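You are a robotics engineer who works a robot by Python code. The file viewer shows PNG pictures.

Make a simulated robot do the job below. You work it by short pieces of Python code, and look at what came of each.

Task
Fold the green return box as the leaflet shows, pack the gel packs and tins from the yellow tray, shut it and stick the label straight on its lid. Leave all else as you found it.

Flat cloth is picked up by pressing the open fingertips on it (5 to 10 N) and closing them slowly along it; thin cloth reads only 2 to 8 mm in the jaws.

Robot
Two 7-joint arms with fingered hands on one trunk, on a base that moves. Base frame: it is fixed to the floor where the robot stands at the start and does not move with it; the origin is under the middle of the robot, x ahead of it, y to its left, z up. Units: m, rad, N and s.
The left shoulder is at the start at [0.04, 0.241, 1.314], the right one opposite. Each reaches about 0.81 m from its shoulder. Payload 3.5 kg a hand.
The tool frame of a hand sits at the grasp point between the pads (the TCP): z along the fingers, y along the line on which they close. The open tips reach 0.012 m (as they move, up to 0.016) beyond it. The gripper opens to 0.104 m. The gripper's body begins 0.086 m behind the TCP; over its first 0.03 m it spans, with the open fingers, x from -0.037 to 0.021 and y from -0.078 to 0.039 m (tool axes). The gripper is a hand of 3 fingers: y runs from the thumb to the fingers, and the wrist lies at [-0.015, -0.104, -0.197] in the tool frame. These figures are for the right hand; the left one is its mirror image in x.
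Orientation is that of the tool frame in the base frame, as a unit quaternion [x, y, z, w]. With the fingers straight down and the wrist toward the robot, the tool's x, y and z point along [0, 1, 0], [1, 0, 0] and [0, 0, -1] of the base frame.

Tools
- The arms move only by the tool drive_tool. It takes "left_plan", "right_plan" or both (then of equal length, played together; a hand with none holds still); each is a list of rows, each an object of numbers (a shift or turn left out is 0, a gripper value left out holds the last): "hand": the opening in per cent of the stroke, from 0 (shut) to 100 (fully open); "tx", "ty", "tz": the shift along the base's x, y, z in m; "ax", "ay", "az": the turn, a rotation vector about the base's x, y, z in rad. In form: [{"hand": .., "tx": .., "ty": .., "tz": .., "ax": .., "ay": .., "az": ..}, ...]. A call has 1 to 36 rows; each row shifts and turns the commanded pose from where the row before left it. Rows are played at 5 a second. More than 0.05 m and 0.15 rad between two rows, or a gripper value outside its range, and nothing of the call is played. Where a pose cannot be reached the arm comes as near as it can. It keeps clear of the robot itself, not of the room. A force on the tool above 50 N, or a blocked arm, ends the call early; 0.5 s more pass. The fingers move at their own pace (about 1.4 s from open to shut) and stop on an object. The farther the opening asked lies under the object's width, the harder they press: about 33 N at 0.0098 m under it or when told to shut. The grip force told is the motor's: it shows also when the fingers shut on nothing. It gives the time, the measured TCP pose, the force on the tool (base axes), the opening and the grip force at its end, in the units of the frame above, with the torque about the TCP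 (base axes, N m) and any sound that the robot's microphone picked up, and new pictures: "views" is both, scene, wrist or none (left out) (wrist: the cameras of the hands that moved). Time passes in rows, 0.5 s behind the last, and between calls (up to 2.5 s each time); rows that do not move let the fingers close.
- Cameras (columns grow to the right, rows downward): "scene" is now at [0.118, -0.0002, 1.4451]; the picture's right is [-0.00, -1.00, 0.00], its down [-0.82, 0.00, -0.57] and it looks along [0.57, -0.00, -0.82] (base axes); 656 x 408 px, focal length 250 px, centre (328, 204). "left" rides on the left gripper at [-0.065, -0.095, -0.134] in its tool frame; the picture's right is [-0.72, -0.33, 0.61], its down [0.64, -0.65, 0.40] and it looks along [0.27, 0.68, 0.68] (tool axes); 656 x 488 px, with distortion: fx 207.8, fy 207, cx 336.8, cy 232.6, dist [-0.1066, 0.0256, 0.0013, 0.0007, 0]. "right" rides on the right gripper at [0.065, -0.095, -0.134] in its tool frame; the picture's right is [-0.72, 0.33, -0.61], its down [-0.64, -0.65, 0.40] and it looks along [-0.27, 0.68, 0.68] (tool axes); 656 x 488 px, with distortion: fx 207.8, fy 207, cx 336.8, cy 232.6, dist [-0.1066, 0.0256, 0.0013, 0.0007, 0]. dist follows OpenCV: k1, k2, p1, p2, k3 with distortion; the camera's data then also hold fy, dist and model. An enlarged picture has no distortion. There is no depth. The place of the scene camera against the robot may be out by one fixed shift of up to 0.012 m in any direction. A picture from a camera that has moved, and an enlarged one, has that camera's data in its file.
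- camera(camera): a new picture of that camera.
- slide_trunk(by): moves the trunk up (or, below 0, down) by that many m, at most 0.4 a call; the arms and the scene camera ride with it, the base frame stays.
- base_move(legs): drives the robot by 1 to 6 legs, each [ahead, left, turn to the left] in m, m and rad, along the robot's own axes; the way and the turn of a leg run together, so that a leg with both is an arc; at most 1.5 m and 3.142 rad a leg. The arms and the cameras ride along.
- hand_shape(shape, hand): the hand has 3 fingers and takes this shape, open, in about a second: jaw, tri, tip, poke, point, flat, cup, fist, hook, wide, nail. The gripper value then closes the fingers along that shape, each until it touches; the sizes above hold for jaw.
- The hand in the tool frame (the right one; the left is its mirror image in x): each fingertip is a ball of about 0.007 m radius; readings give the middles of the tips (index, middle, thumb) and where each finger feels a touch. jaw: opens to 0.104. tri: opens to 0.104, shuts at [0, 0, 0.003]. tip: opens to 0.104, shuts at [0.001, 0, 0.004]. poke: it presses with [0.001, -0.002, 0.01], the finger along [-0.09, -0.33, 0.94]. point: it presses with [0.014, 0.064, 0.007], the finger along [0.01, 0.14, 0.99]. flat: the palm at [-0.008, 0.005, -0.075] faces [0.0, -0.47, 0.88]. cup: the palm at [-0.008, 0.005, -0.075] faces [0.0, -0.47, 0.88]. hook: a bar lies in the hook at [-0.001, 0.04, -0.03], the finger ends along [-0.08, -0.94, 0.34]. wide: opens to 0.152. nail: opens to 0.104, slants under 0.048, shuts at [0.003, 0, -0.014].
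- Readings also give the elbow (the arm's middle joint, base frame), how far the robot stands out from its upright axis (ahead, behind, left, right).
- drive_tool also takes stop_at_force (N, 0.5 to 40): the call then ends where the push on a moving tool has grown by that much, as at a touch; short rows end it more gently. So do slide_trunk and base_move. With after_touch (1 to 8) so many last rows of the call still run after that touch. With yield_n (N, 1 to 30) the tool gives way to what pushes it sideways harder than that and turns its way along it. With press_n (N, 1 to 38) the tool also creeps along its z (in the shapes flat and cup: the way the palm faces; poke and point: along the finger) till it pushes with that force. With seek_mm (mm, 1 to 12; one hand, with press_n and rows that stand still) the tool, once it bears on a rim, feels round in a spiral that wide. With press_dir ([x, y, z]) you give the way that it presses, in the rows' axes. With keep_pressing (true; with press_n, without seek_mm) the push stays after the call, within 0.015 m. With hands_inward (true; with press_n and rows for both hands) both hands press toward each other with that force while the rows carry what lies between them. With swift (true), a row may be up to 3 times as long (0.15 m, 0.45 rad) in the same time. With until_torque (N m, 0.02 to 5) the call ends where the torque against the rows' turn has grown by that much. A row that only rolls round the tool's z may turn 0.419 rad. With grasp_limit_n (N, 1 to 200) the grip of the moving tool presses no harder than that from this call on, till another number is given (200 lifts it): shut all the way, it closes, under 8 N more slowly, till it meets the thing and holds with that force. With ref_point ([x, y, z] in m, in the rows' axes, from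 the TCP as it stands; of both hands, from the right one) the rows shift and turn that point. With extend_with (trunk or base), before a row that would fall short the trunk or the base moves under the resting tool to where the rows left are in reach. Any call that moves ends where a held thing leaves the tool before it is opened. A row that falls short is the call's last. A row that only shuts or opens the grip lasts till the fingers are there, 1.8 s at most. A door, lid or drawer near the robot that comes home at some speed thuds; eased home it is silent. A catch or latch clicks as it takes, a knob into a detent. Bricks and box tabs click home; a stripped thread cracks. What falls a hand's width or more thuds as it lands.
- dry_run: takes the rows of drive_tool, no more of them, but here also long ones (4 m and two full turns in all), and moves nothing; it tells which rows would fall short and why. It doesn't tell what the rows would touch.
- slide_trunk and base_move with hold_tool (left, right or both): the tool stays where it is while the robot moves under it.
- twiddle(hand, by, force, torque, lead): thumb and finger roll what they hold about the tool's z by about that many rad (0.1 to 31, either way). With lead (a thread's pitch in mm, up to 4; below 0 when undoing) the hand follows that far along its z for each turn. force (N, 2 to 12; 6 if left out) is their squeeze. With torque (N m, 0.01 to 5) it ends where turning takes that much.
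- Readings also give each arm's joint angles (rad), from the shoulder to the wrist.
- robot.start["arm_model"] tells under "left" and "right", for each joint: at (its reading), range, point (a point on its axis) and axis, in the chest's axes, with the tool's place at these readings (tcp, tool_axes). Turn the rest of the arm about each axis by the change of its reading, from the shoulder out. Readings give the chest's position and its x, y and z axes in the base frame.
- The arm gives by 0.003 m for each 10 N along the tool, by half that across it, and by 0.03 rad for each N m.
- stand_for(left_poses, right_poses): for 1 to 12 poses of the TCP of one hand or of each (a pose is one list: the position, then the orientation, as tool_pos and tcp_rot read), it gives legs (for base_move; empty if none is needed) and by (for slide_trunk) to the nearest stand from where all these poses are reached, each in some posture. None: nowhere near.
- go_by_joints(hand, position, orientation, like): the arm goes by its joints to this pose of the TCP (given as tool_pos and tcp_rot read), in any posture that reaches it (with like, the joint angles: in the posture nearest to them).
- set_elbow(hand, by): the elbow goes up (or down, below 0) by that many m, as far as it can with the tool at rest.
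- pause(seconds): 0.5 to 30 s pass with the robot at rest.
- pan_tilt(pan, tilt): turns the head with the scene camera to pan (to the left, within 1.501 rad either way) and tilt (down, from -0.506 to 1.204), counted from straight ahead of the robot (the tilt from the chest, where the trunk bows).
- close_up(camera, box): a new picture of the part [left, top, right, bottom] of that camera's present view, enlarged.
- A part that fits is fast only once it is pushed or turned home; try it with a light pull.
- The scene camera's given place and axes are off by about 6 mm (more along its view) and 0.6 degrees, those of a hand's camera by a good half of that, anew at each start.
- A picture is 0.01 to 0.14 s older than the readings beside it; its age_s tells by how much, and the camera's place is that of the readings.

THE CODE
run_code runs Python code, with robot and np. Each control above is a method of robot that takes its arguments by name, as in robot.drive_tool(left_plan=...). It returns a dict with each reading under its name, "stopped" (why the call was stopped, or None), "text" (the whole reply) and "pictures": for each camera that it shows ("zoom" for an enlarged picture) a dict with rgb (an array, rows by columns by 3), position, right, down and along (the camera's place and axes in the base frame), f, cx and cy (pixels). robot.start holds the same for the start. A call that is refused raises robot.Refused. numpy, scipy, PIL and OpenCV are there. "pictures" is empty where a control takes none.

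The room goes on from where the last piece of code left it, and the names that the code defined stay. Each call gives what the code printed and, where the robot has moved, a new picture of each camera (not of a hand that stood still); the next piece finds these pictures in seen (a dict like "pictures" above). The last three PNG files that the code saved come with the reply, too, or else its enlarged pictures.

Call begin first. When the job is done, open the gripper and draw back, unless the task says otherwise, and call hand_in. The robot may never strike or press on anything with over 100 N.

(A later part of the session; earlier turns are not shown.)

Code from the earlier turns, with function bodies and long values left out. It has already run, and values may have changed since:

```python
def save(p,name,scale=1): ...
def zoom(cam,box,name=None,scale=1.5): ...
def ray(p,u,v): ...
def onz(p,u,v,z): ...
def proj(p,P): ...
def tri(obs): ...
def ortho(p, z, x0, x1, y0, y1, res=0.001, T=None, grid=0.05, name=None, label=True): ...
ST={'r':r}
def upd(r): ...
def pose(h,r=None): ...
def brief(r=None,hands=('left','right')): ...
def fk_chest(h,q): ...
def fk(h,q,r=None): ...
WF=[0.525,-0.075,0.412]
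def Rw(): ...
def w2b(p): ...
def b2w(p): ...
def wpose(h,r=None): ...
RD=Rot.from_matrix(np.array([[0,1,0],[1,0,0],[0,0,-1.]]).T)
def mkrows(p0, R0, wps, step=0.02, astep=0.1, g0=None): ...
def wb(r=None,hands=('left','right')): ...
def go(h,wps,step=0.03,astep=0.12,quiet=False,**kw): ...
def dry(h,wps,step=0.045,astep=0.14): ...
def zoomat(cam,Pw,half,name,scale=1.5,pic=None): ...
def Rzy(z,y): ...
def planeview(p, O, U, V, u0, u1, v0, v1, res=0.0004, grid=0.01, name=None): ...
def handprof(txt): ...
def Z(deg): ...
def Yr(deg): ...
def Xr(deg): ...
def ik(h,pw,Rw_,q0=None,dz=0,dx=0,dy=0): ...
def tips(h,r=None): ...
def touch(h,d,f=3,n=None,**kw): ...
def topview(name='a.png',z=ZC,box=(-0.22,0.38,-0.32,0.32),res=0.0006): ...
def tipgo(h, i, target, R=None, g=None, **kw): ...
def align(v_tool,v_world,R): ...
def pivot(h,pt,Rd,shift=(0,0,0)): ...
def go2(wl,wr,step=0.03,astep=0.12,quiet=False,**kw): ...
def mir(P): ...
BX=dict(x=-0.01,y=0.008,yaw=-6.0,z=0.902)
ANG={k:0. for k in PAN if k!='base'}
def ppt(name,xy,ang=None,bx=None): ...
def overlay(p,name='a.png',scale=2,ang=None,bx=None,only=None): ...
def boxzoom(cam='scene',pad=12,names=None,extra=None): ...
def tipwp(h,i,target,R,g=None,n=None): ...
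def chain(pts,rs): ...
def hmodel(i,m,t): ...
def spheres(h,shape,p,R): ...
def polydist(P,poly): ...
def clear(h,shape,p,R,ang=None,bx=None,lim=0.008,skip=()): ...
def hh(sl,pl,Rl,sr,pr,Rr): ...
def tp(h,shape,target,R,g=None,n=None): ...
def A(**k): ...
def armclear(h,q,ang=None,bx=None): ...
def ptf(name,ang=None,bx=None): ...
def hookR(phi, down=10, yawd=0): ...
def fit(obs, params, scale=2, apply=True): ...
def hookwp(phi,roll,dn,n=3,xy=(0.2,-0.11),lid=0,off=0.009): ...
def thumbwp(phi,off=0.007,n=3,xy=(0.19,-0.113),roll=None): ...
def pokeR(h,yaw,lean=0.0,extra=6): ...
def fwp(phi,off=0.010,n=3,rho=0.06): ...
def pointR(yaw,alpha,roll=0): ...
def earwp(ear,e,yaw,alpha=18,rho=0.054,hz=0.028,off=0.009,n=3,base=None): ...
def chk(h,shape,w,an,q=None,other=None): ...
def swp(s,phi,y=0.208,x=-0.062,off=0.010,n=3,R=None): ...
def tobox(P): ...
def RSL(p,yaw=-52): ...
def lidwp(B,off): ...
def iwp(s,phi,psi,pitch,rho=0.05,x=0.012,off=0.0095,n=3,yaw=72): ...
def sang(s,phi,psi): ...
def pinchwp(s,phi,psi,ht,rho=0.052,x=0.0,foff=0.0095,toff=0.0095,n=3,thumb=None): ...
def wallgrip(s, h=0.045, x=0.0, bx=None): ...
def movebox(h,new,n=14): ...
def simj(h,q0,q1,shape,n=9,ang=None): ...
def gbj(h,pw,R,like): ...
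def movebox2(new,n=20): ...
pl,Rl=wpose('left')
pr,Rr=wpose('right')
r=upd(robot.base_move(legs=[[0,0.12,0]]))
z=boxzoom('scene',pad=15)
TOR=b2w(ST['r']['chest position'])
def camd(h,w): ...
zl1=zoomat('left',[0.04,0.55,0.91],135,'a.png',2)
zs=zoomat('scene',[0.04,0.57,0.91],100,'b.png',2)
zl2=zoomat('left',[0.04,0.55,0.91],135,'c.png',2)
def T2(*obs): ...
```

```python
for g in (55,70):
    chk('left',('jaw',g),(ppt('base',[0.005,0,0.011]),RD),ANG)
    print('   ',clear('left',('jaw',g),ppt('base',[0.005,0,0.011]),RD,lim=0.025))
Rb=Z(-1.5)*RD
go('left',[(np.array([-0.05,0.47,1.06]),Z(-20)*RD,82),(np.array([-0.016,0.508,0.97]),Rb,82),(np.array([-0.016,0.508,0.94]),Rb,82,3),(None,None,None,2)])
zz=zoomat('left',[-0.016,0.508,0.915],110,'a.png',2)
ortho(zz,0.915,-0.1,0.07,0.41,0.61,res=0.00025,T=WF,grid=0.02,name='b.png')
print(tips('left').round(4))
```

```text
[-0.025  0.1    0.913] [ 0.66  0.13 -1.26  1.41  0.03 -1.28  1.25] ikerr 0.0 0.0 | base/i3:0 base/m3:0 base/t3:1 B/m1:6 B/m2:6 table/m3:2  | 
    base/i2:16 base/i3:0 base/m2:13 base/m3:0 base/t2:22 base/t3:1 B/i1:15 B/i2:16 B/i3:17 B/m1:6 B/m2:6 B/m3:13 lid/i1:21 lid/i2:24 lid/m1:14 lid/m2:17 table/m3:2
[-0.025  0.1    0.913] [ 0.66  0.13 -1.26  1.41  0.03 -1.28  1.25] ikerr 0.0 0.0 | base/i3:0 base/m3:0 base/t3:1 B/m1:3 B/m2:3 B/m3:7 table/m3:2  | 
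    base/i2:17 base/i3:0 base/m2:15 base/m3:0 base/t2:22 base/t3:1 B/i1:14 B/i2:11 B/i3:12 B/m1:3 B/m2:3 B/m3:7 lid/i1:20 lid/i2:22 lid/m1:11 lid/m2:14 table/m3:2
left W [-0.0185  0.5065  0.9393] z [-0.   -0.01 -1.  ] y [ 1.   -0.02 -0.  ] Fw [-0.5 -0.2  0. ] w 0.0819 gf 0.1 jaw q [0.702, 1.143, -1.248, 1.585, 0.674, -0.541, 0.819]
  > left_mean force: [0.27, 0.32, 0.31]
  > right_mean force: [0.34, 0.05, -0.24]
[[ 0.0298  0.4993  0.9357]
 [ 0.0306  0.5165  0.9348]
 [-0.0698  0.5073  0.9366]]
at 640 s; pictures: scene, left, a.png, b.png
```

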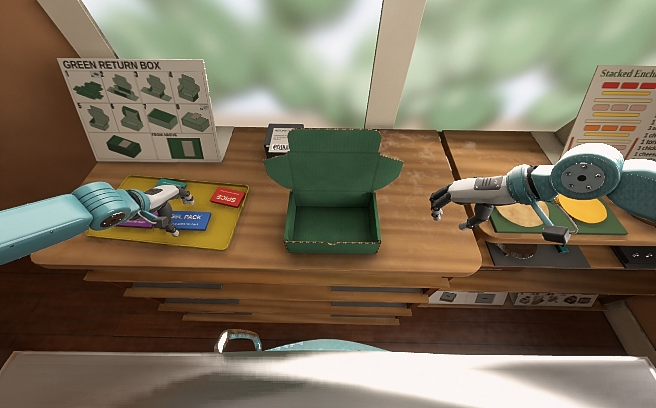

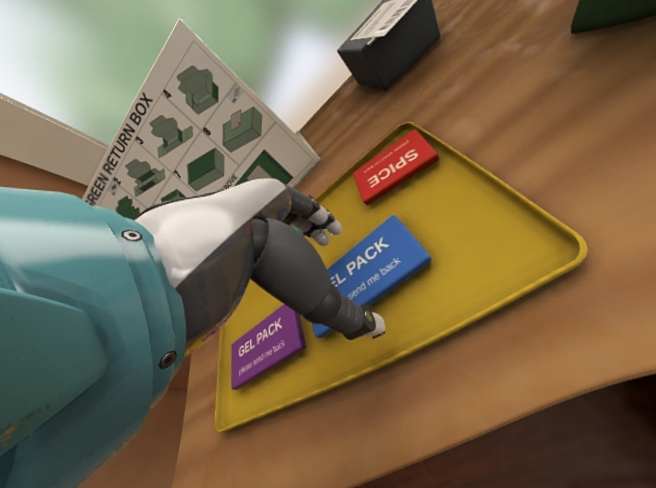

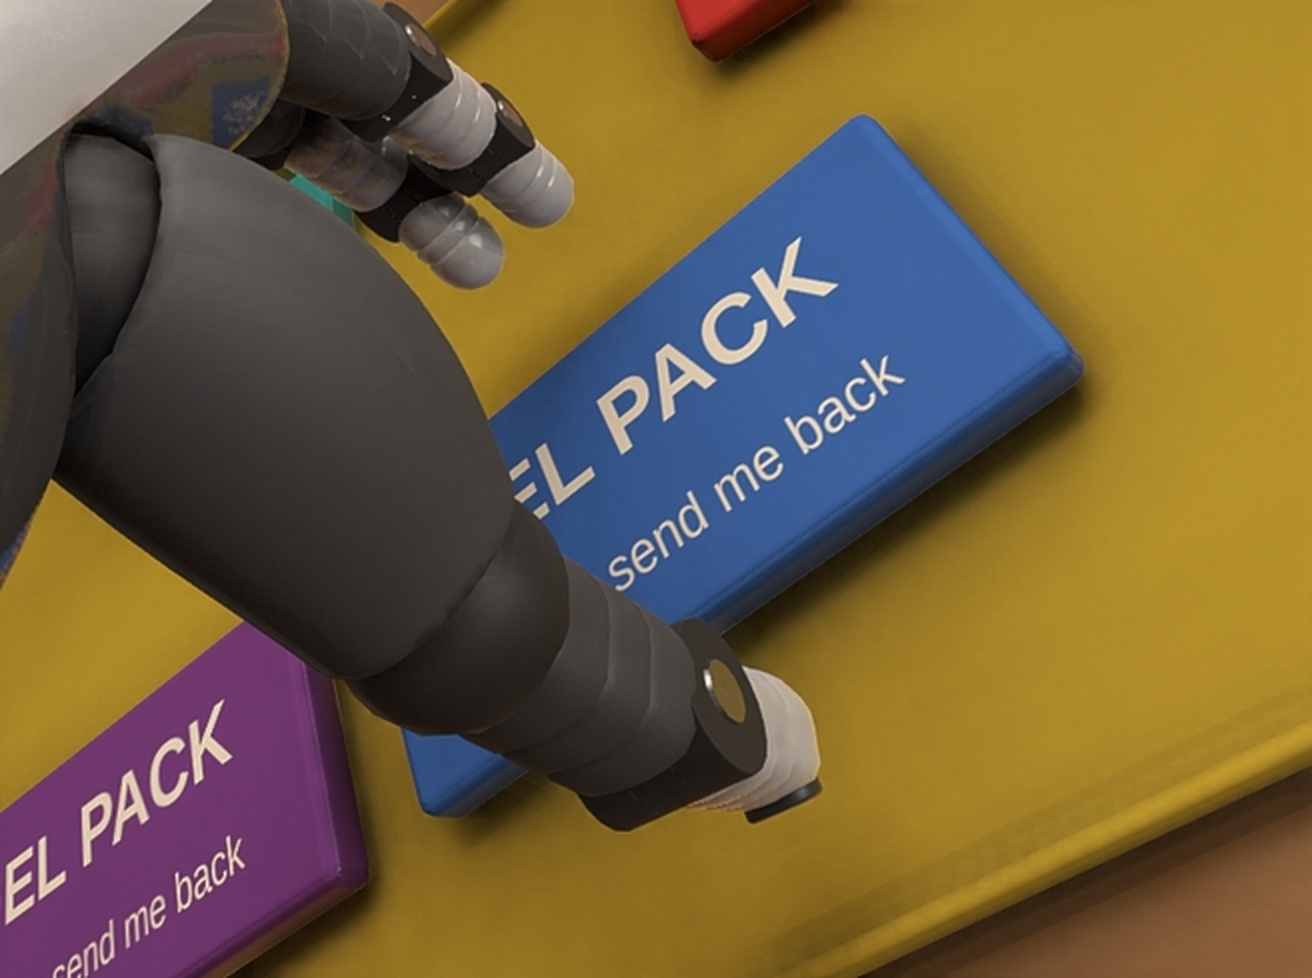

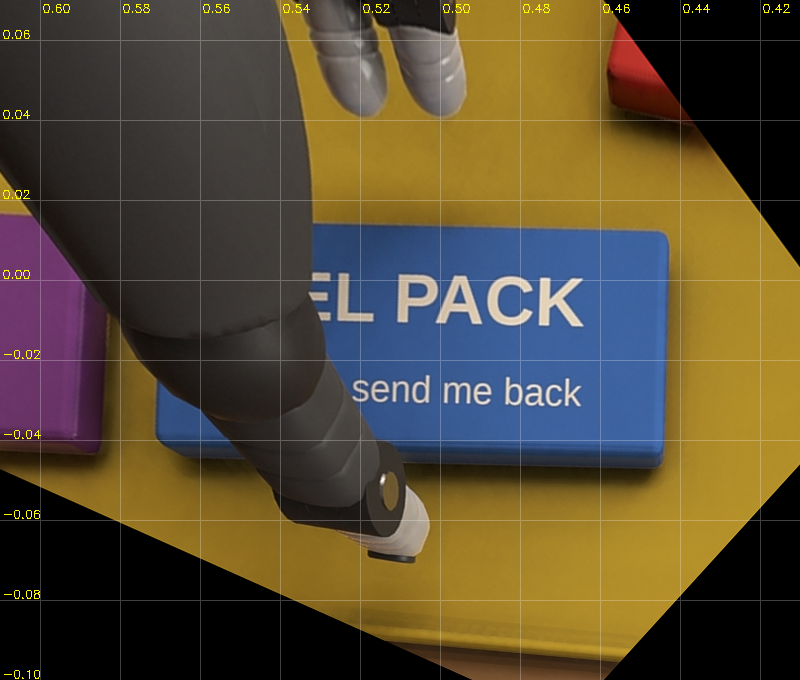

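```python
go('left',[(np.array([-0.0145,0.507,0.925]),Rb,76,3),(None,None,None,1)],quiet=True)
r=touch('left',[0,0,-0.016],f=2.5)
p,R=wpose('left');print(p)
```

```text
STOPPED: stopped in row 7 (left hand): the force on the tool changed by as much as was asked; the commanded pose now lies on the row's line, as far along as the tool got
left W [-0.0132  0.5057  0.9161] z [ 0.01  0.   -1.  ] y [ 1.   -0.03  0.01] Fw [-1.2 -0.2  0.3] w 0.0791 gf 0.1 jaw q [0.674, 1.086, -1.246, 1.499, 0.63, -0.494, 0.817]
  > left_touch: [-, [0.0064, 0.0478, 0.0129], -]
  > stopped in row 7 (left hand): the force on the tool changed by as much as was asked; the commanded pose now lies on the row's line, as far along as the tool got
 tips [[0.0327, 0.497, 0.9125], [0.0349, 0.5152, 0.912], [-0.061, 0.5072, 0.9127]]
[-0.0132  0.5057  0.9161]
at 643 s; pictures: scene, left
```

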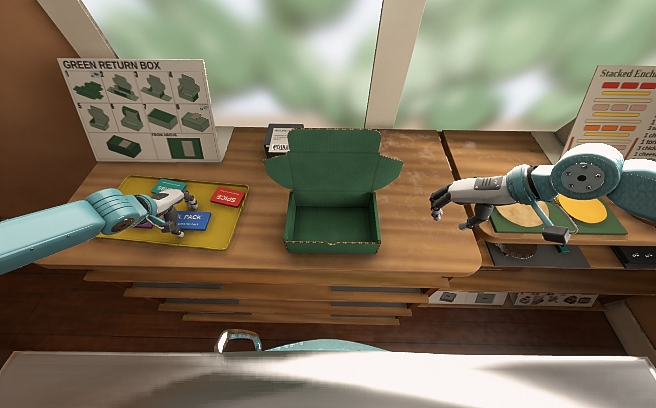

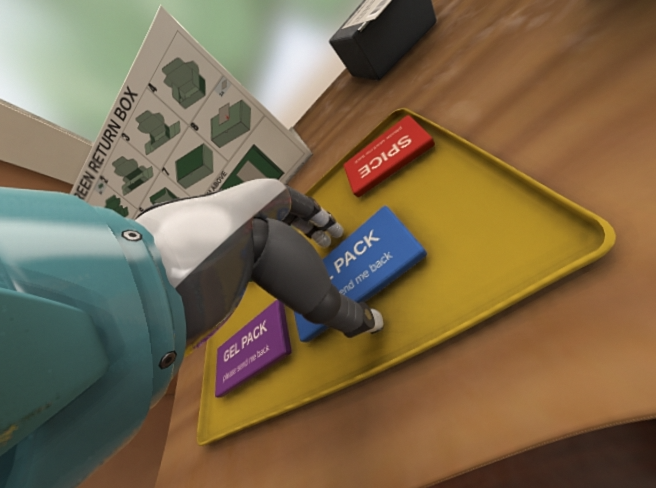

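```python
r=go('left',[(None,None,35,5)],grasp_limit_n=14)
p,R=wpose('left')
r=go('left',[(p+[0,0,0.012],None,None,3),(p+[0,0,0.04],None,None,3),(None,None,None,5)])
zz=zoomat('left',wpose('left')[0],100,'a.png',2)
```

```text
left W [-0.0133  0.5056  0.9162] z [ 0.  0. -1.] y [ 1.   -0.03  0.  ] Fw [-0.7  0.9  0.7] w 0.0524 gf 14.0 jaw q [0.675, 1.086, -1.248, 1.497, 0.637, -0.496, 0.813]
  > left_mean force: [-0.13, 0.17, 0.81]
  > left_touch: [[-0.0063, 0.0298, 0.004], [0.0109, 0.0281, 0.0039], [0.0004, -0.0291, 0.0038]]
  > right_mean force: [-0.18, -0.02, -0.04]
left W [-0.0121  0.5052  0.9561] z [ 0.  0. -1.] y [ 1.   -0.03  0.  ] Fw [-0.1  0.3 -0.8] w 0.0519 gf 14.2 jaw q [0.719, 1.164, -1.227, 1.625, 0.696, -0.578, 0.794]
  > left_mean force: [-0.06, 0.16, -0.81]
  > left_touch: [[-0.0063, 0.0299, 0.0038], [0.0104, 0.0293, 0.0042], [0.0014, -0.0277, 0.0029]]
  > right_mean force: [-0.27, 0.11, -0.11]
at 647 s; pictures: scene, left, a.png
```

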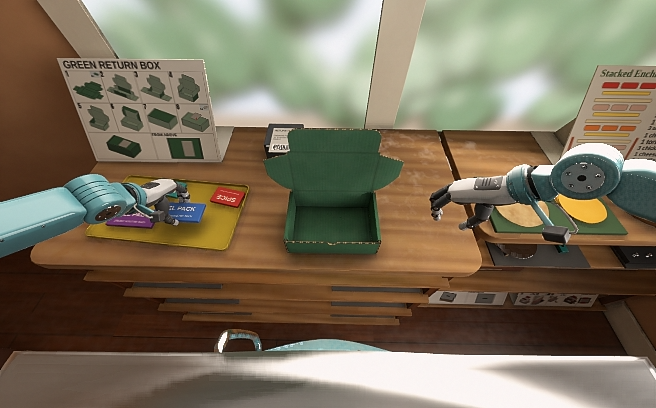

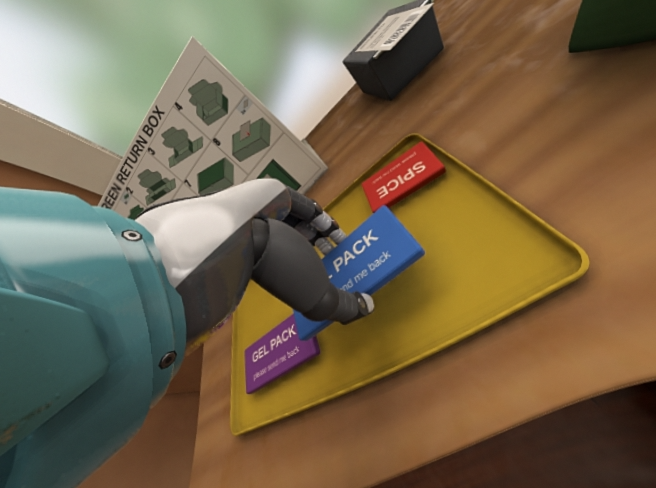

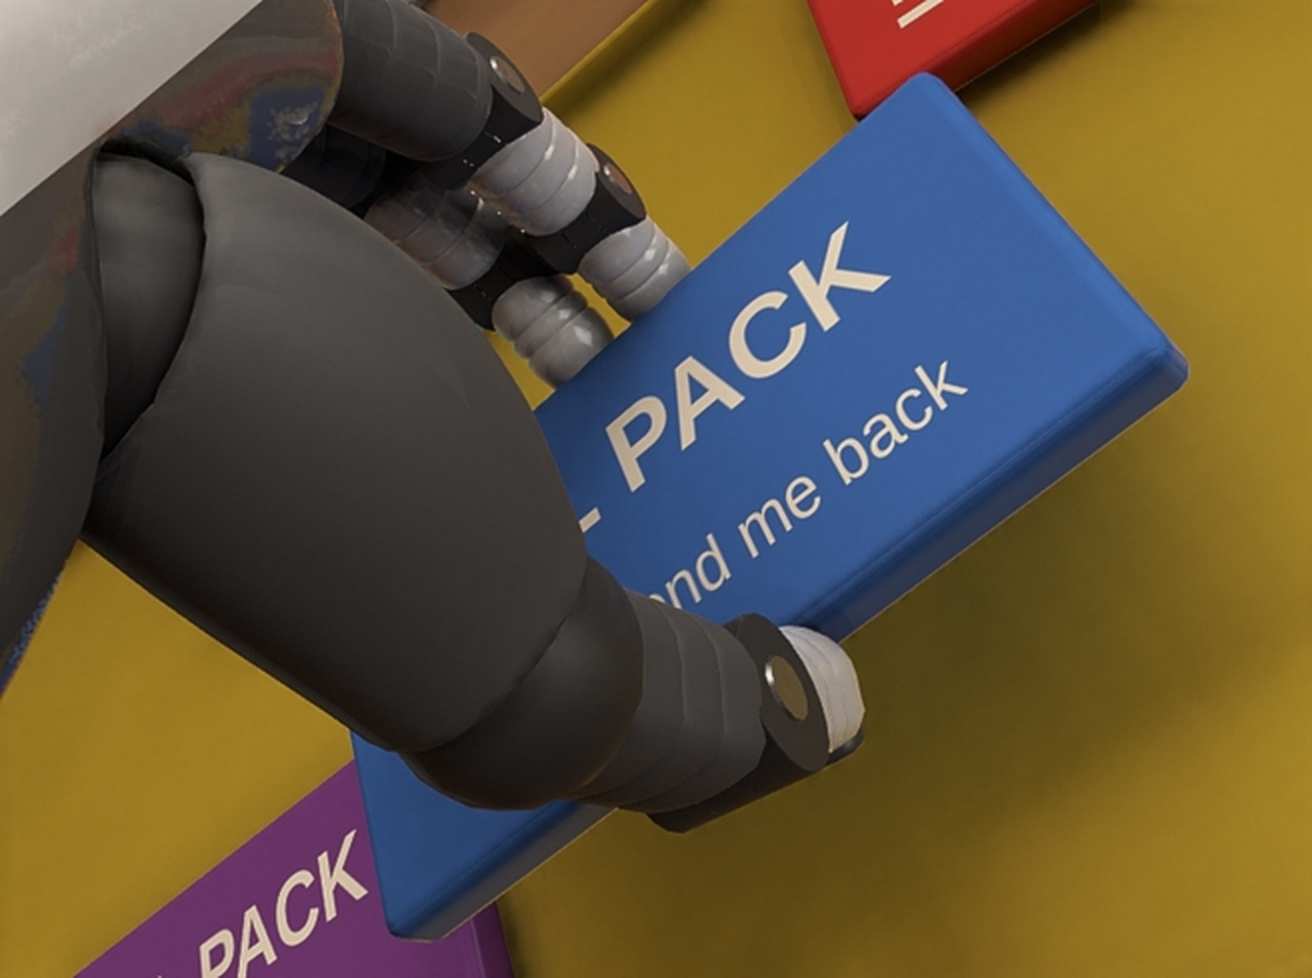

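```python
BX.update(y=0.099)
def carry(px,py,zlow,R=RD):
    p,_=wpose('left');T=ppt('base',[px,py,0])
    return go('left',[(np.array([p[0]-0.01,p[1]-0.02,1.02]),R,None),(np.array([-0.05,0.33,1.025]),R,None),(np.array([-0.048,T[1],1.025]),R,None),(np.array([T[0],T[1],1.0]),R,None,3),(np.array([T[0],T[1],zlow]),R,None,5),(None,None,None,2)],step=0.025)
r=carry(0.002,0,0.93)
zz=zoomat('left',wpose('left')[0],130,'a.png',2)
z=boxzoom('scene',pad=15);overlay(z,'b.png')
```

```text
left W [-0.0283  0.1002  0.9294] z [ 0.01 -0.   -1.  ] y [1.   0.   0.01] Fw [ 0.3 -0.7 -0.6] w 0.0518 gf 13.7 jaw q [0.768, 0.168, -1.396, 1.473, 0.122, -1.321, 1.36]
  > left_mean force: [0.29, -0.11, -1.22]
  > left_touch: [[-0.0057, 0.0289, 0.0047], [0.0104, 0.0289, 0.0043], [-0.0001, -0.0296, 0.0036]]
  > right_mean force: [0.0, 0.2, -0.15]
at 653 s; pictures: scene, left, a.png, b.png
```

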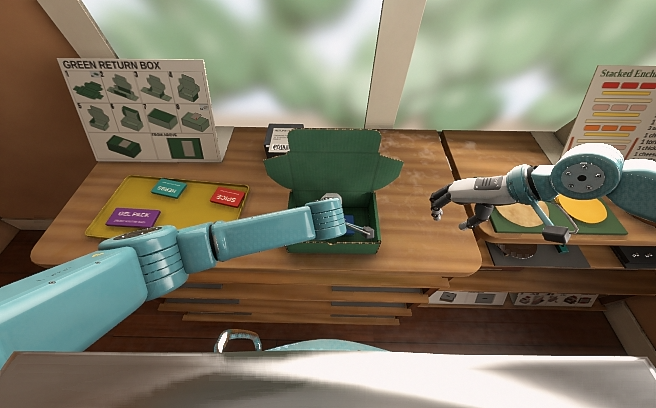

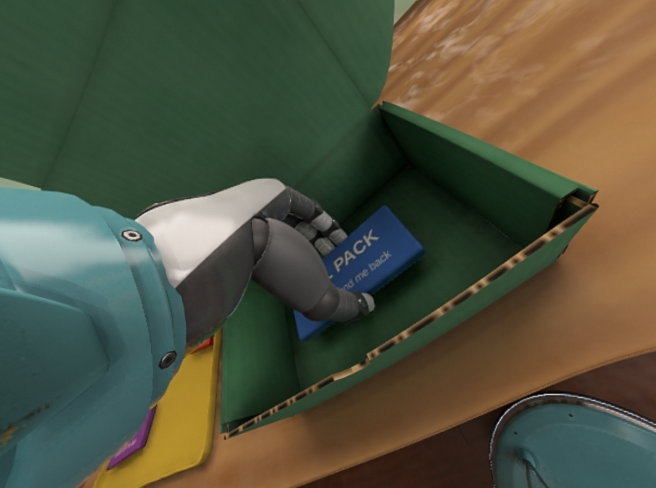

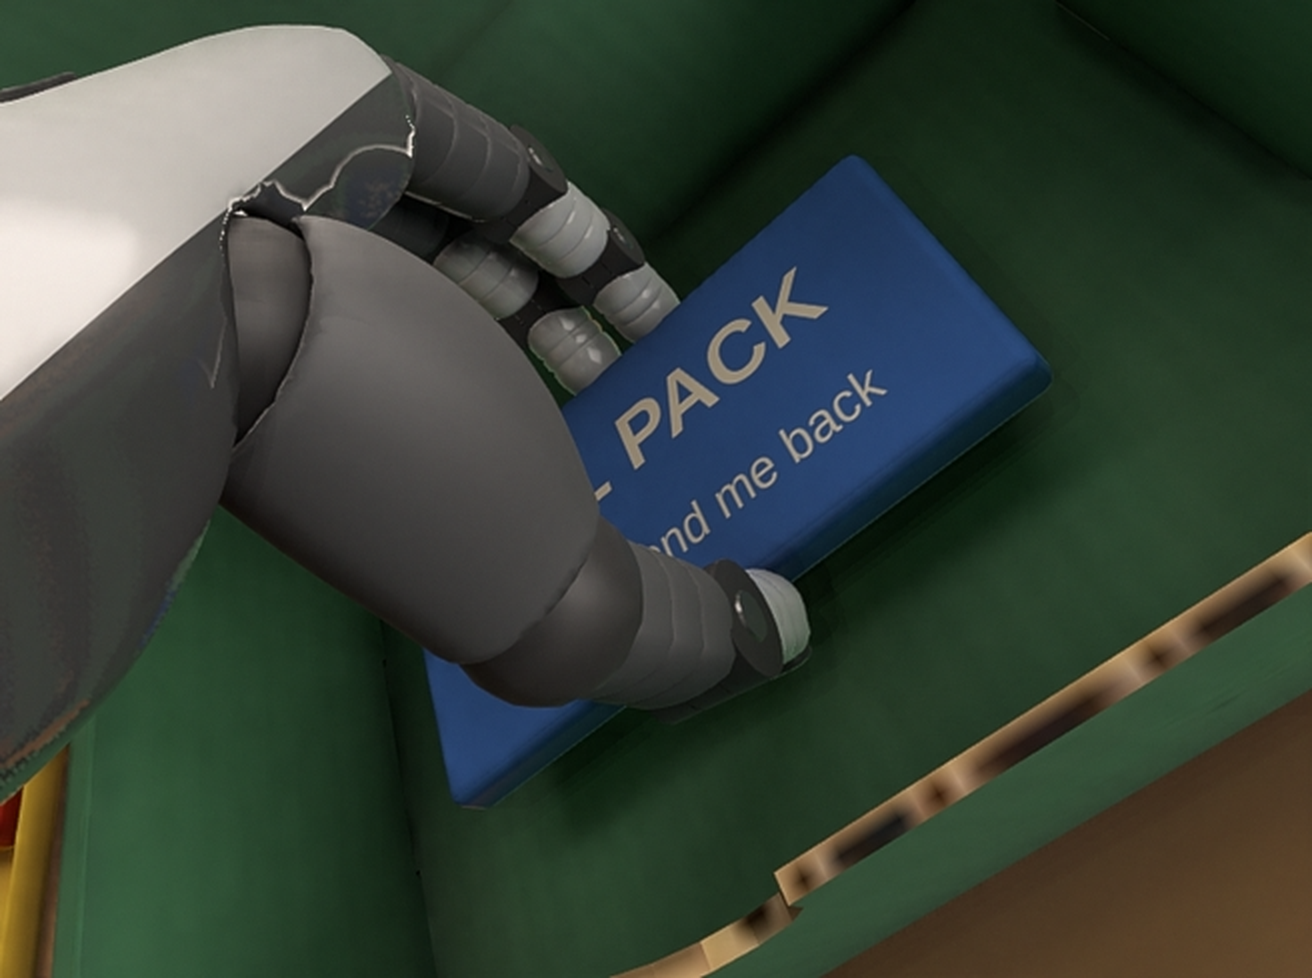

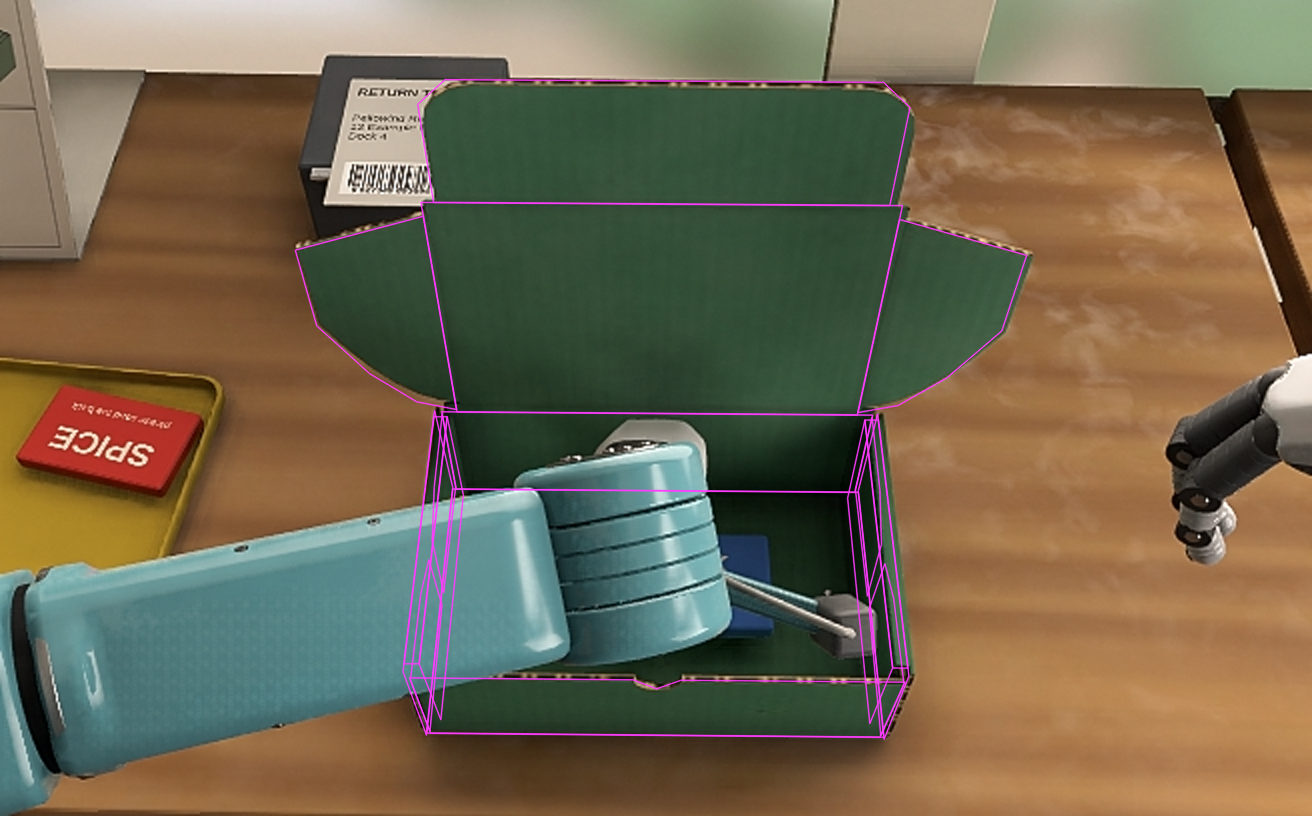

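```python
def setdown(dz=-0.02,g=64):
    r=touch('left',[0,0,dz],f=2.5)
    p,R=wpose('left');zz_=p[2]
    go('left',[(None,None,g,4)],quiet=True)
    go('left',[(p+[0,0,0.03],R,None,3),(np.array([p[0]-0.003,p[1],1.0]),R,None),(np.array([-0.048,p[1]+0.01,1.025]),R,None),(np.array([-0.05,0.33,1.03]),R,None)],quiet=True)
    return zz_
print(setdown())
Rp=Z(-3.3)*RD
go('left',[(np.array([-0.02,0.60,1.0]),Rp,78),(np.array([-0.008,0.655,0.96]),Rp,78),(np.array([-0.008,0.655,0.94]),Rp,78,3),(None,None,None,2)])
zz=zoomat('left',[-0.008,0.657,0.915],110,'a.png',2)
ortho(zz,0.915,-0.1,0.14,0.53,0.75,res=0.00025,T=WF,grid=0.02,name='b.png')
print(tips('left').round(4))
z=boxzoom('scene',pad=15);overlay(z,'c.png')
```

```text
STOPPED: stopped in row 9 (left hand): the force on the tool changed by as much as was asked; the commanded pose now lies on the row's line, as far along as the tool got
left W [-0.0277  0.0999  0.9152] z [ 0.01  0.   -1.  ] y [ 1.   -0.    0.01] Fw [ 0.6 -0.2  0.2] w 0.0519 gf 13.6 jaw q [0.749, 0.155, -1.401, 1.422, 0.099, -1.278, 1.367]
  > left_touch: [[-0.0057, 0.0292, 0.0043], [0.0106, 0.0293, 0.0035], [0.0, -0.0288, 0.003]]
  > stopped in row 9 (left hand): the force on the tool changed by as much as was asked; the commanded pose now lies on the row's line, as far along as the tool got
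 tips [[0.0057, 0.0939, 0.9111], [0.0065, 0.1102, 0.9117], [-0.0613, 0.0996, 0.9119]]
0.9151999999999999
left W [-0.0062  0.6523  0.9423] z [ 0. -0. -1.] y [ 1.   -0.05  0.  ] Fw [-0.3  0.2 -0.5] w 0.0814 gf 0.2 jaw q [0.702, 1.141, -1.138, 1.058, 1.744, -0.433, -0.414]
  > left_mean force: [0.0, -0.18, -0.18]
  > right_mean force: [0.02, -0.26, 0.46]
[[ 0.0409  0.6448  0.9388]
 [ 0.0411  0.6611  0.9387]
 [-0.0551  0.6544  0.9393]]
at 664 s; pictures: scene, left, a.png, b.png, c.png
```

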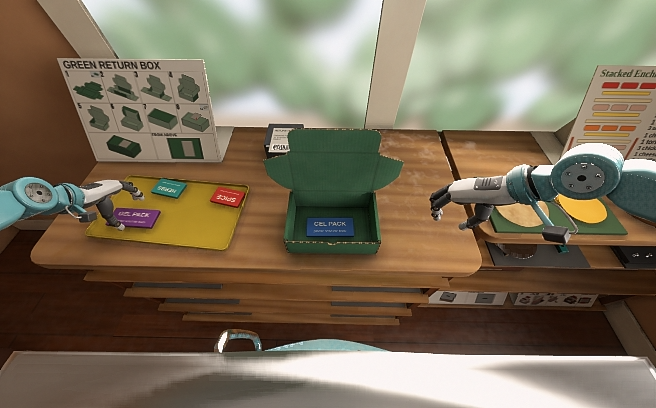

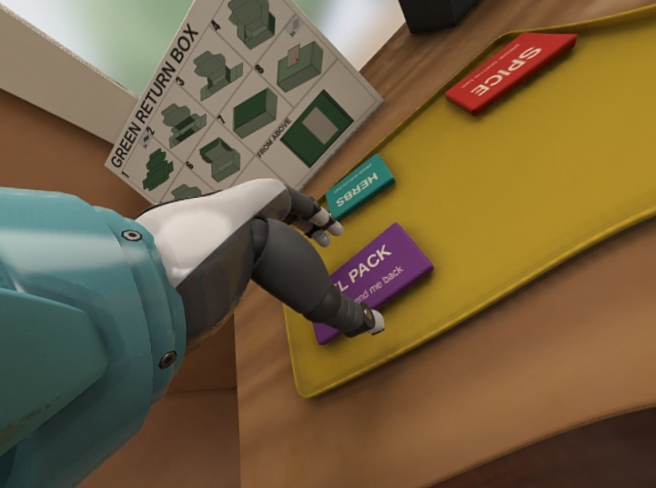

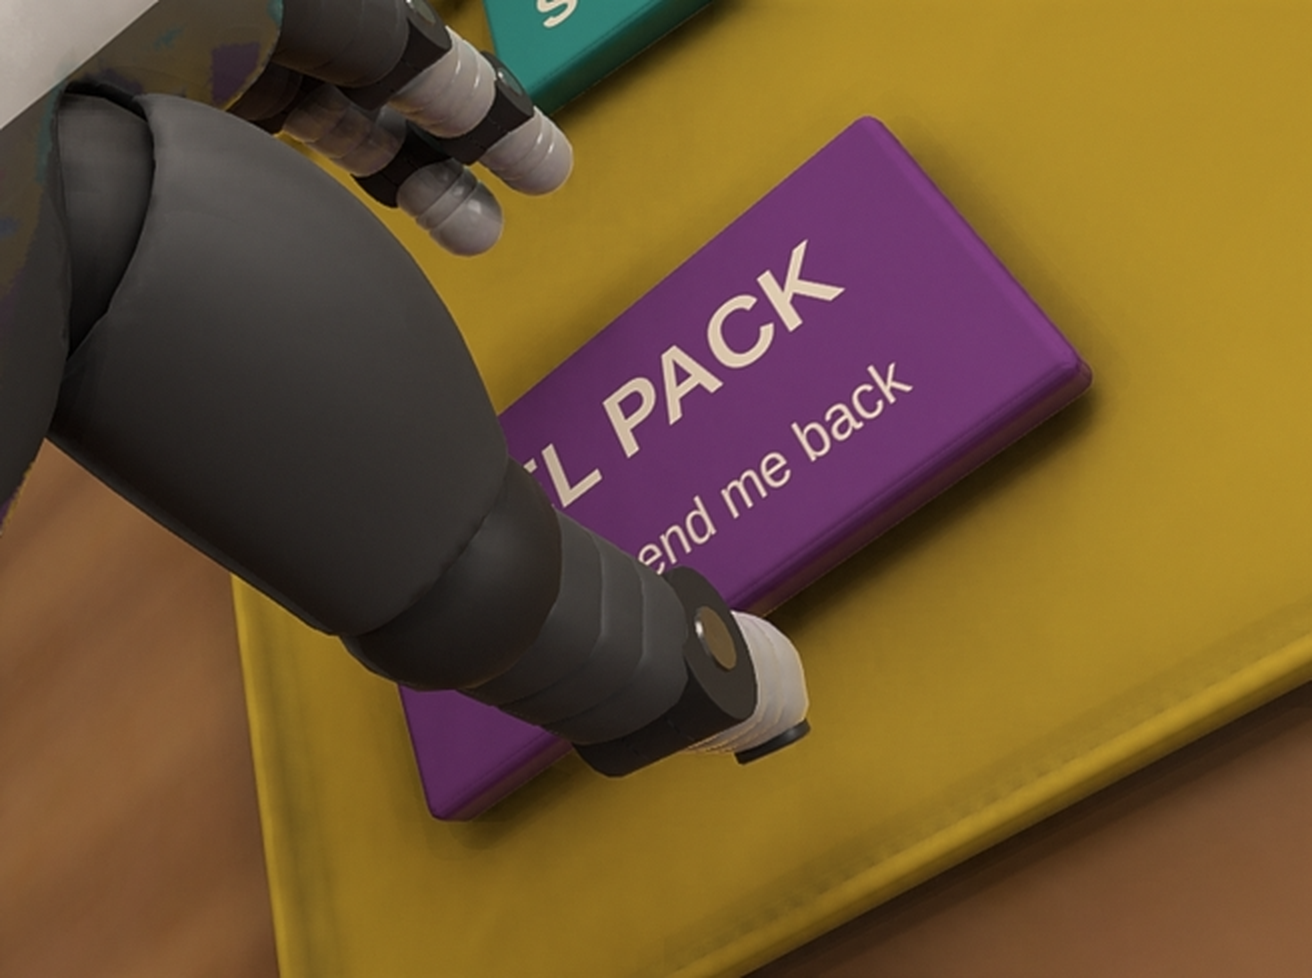

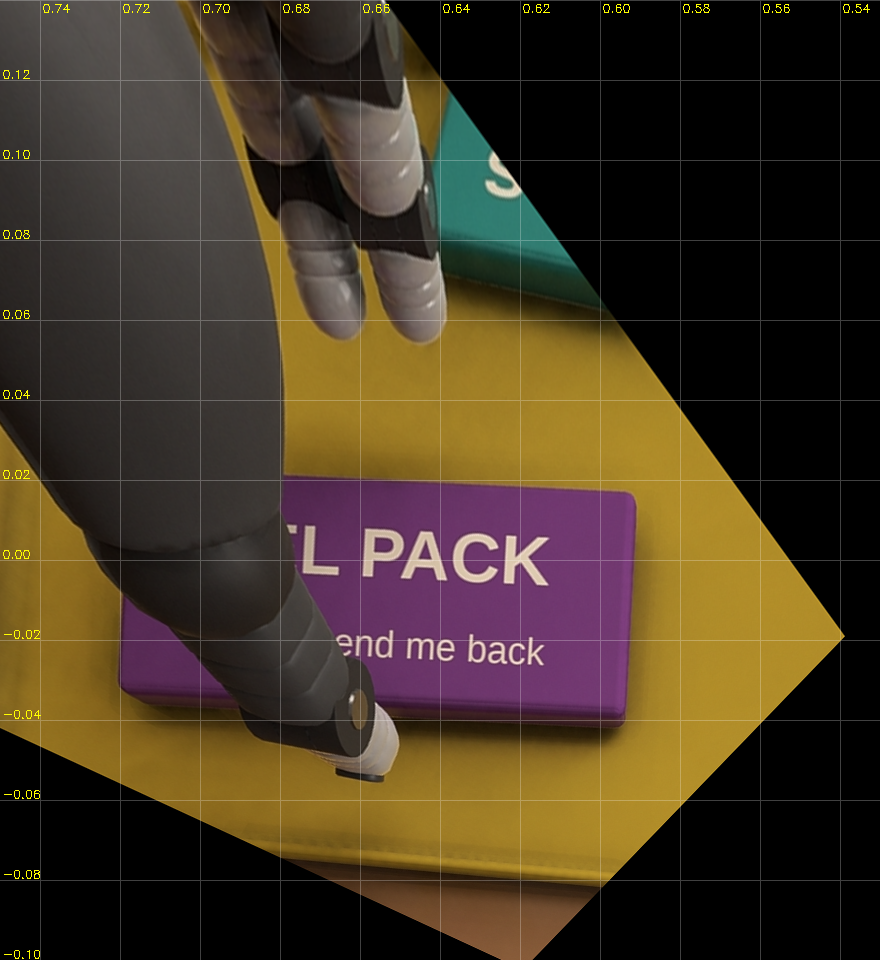

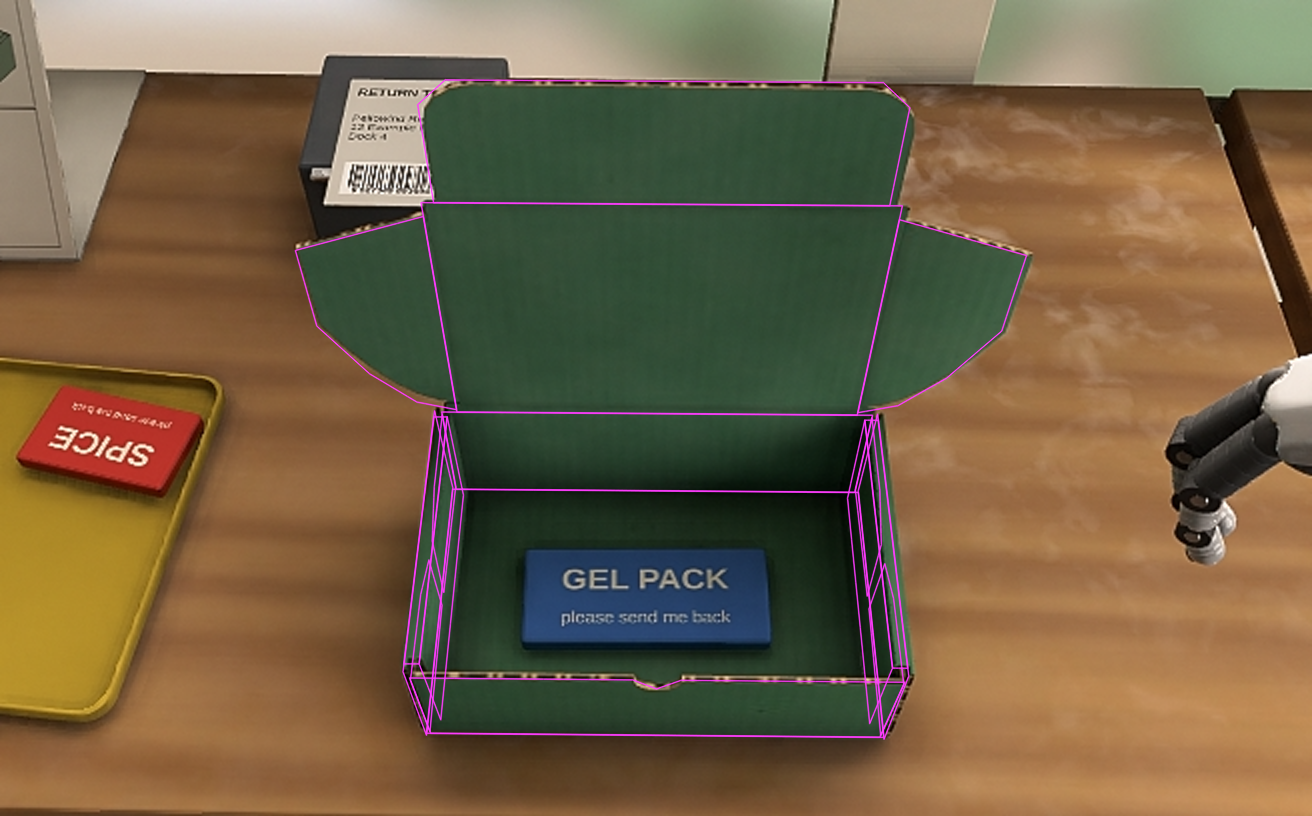

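```python
def grab(P,R,g=74,lim=14):
    go('left',[(np.array([P[0],P[1],0.925]),R,g,4),(None,None,None,1)],quiet=True)
    touch('left',[0,0,-0.016],f=2.5)
    go('left',[(None,None,30,5)],grasp_limit_n=lim)
    p,_=wpose('left')
    return go('left',[(p+[0,0,0.012],None,None,3),(p+[0,0,0.04],None,None,3),(None,None,None,4)])
r=grab((-0.008,0.6555),Z(-3)*RD)
zz=zoomat('left',wpose('left')[0],100,'a.png',2)
```

```text
STOPPED: stopped in row 7 (left hand): the force on the tool changed by as much as was asked; the commanded pose now lies on the row's line, as far along as the tool got
left W [-0.01    0.6549  0.9165] z [ 0. -0. -1.] y [ 1.   -0.05  0.  ] Fw [0.  0.  1.3] w 0.0753 gf 0.1 jaw q [0.648, 1.065, -1.077, 0.942, 1.827, -0.424, -0.565]
  > left_touch: [-, [0.0089, 0.0462, 0.0126], -]
  > stopped in row 7 (left hand): the force on the tool changed by as much as was asked; the commanded pose now lies on the row's line, as far along as the tool got
 tips [[0.0358, 0.6466, 0.9134], [0.0367, 0.6636, 0.9126], [-0.0565, 0.6579, 0.913]]
left W [-0.0101  0.6548  0.9164] z [ 0. -0. -1.] y [ 1.   -0.05  0.  ] Fw [-0.3 -1.   0.1] w 0.0522 gf 13.9 jaw q [0.649, 1.065, -1.077, 0.941, 1.826, -0.428, -0.565]
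  > left_mean force: [0.05, -0.02, 1.05]
  > left_touch: [[-0.0058, 0.0294, 0.0039], [0.011, 0.029, 0.0042], [0.0003, -0.0306, 0.0035]]
  > right_mean force: [-0.08, -0.11, -0.19]
left W [-0.0081  0.6551  0.9535] z [ 0. -0. -1.] y [ 1.   -0.05  0.  ] Fw [-0.3 -0.3 -0.7] w 0.0522 gf 14.0 jaw q [0.7, 1.169, -1.114, 1.091, 1.721, -0.456, -0.391]
  > left_mean force: [0.03, -0.4, -0.71]
  > left_touch: [[-0.005, 0.029, 0.0039], [0.0105, 0.0293, 0.0036], [-0.0004, -0.0293, 0.0032]]
  > right_mean force: [-0.28, -0.01, -0.11]
at 671 s; pictures: scene, left, a.png
```

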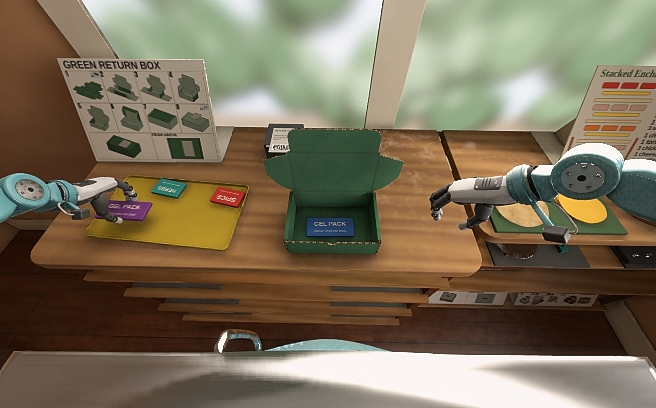

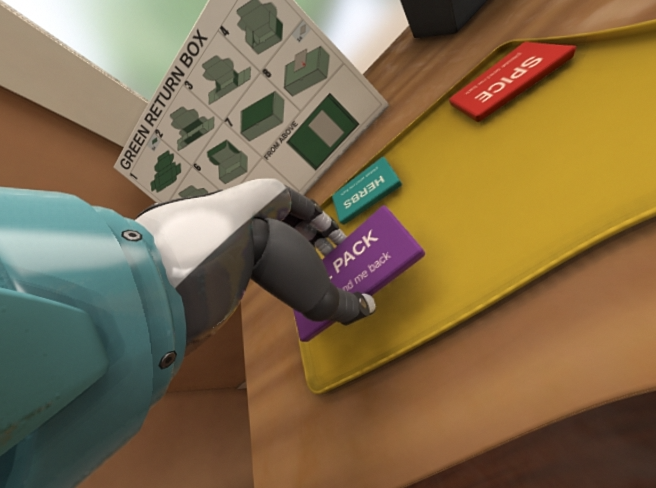

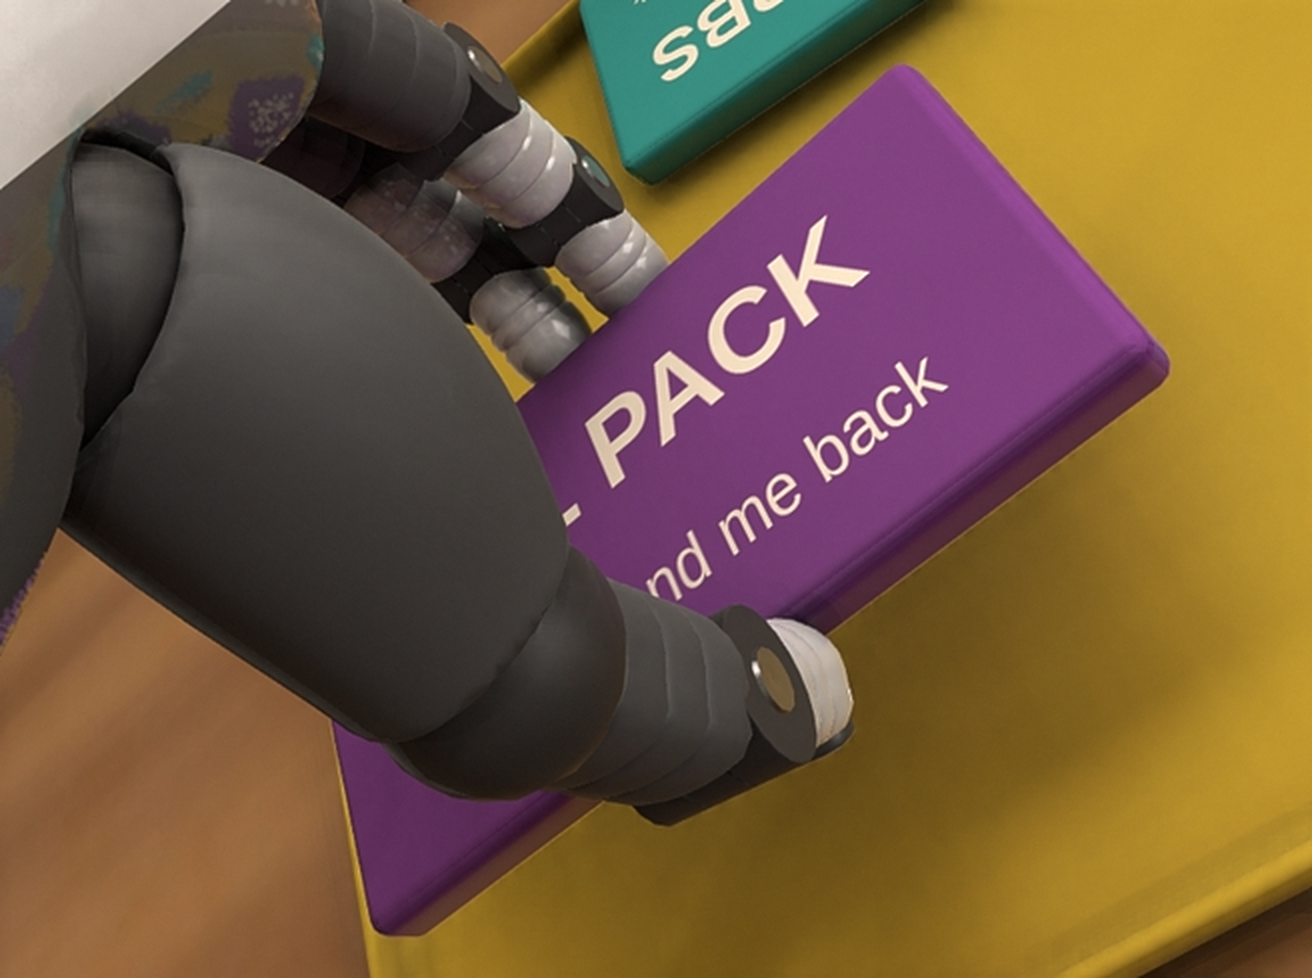

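```python
r=carry(0.002,-0.001,0.942)
print(setdown())
Rs=Z(-13.5)*RD
go('left',[(np.array([0.0,0.42,1.0]),Rs,68),(np.array([0.045,0.45,0.955]),Rs,68),(None,None,None,2)])
zz=zoomat('left',[0.062,0.412,0.915],80,'a.png',2)
ortho(zz,0.915,0.0,0.14,0.34,0.50,res=0.00018,T=WF,grid=0.01,name='b.png')
print(tips('left').round(4))
z=boxzoom('scene',pad=15);overlay(z,'c.png')
```

```text
left W [-0.0295  0.0984  0.9438] z [-0.01 -0.   -1.  ] y [ 1.   -0.01 -0.01] Fw [ 0.4 -0.7 -1.1] w 0.0521 gf 14.1 jaw q [0.784, 0.175, -1.382, 1.51, 0.154, -1.354, 1.337]
  > left_mean force: [-0.1, 0.08, -0.72]
  > left_touch: [[-0.0065, 0.029, 0.0041], [0.0112, 0.0288, 0.0046], [0.0003, -0.0293, 0.0031]]
  > right_mean force: [0.06, 0.15, -0.21]
STOPPED: stopped in row 10 (left hand): the force on the tool changed by as much as was asked; the commanded pose now lies on the row's line, as far along as the tool got
left W [-0.0289  0.0985  0.9267] z [-0. -0. -1.] y [ 1.   -0.01 -0.  ] Fw [ 0.4  0.5 -0.1] w 0.0521 gf 13.8 jaw q [0.759, 0.159, -1.391, 1.452, 0.124, -1.306, 1.347]
  > left_touch: [[-0.0056, 0.0288, 0.0044], [0.0115, 0.029, 0.0043], [0.0005, -0.0289, 0.0026]]
  > stopped in row 10 (left hand): the force on the tool changed by as much as was asked; the commanded pose now lies on the row's line, as far along as the tool got
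 tips [[0.004, 0.0922, 0.9232], [0.0049, 0.1096, 0.9226], [-0.0627, 0.0984, 0.9239]]
0.9266999999999999
left W [0.0453 0.4518 0.9535] z [ 0.  0. -1.] y [ 0.97 -0.23  0.  ] Fw [ 0.4 -0.3 -0.4] w 0.071 gf 0.2 jaw q [0.846, 0.948, -1.248, 1.408, 0.942, -0.585, 0.387]
  > left_mean force: [0.41, -0.03, -0.04]
  > right_mean force: [-0.35, 0.21, 0.1]
[[0.0855 0.4366 0.9491]
 [0.0883 0.4537 0.9497]
 [0.0039 0.4608 0.9514]]
at 689 s; pictures: scene, left, a.png, b.png, c.png
```

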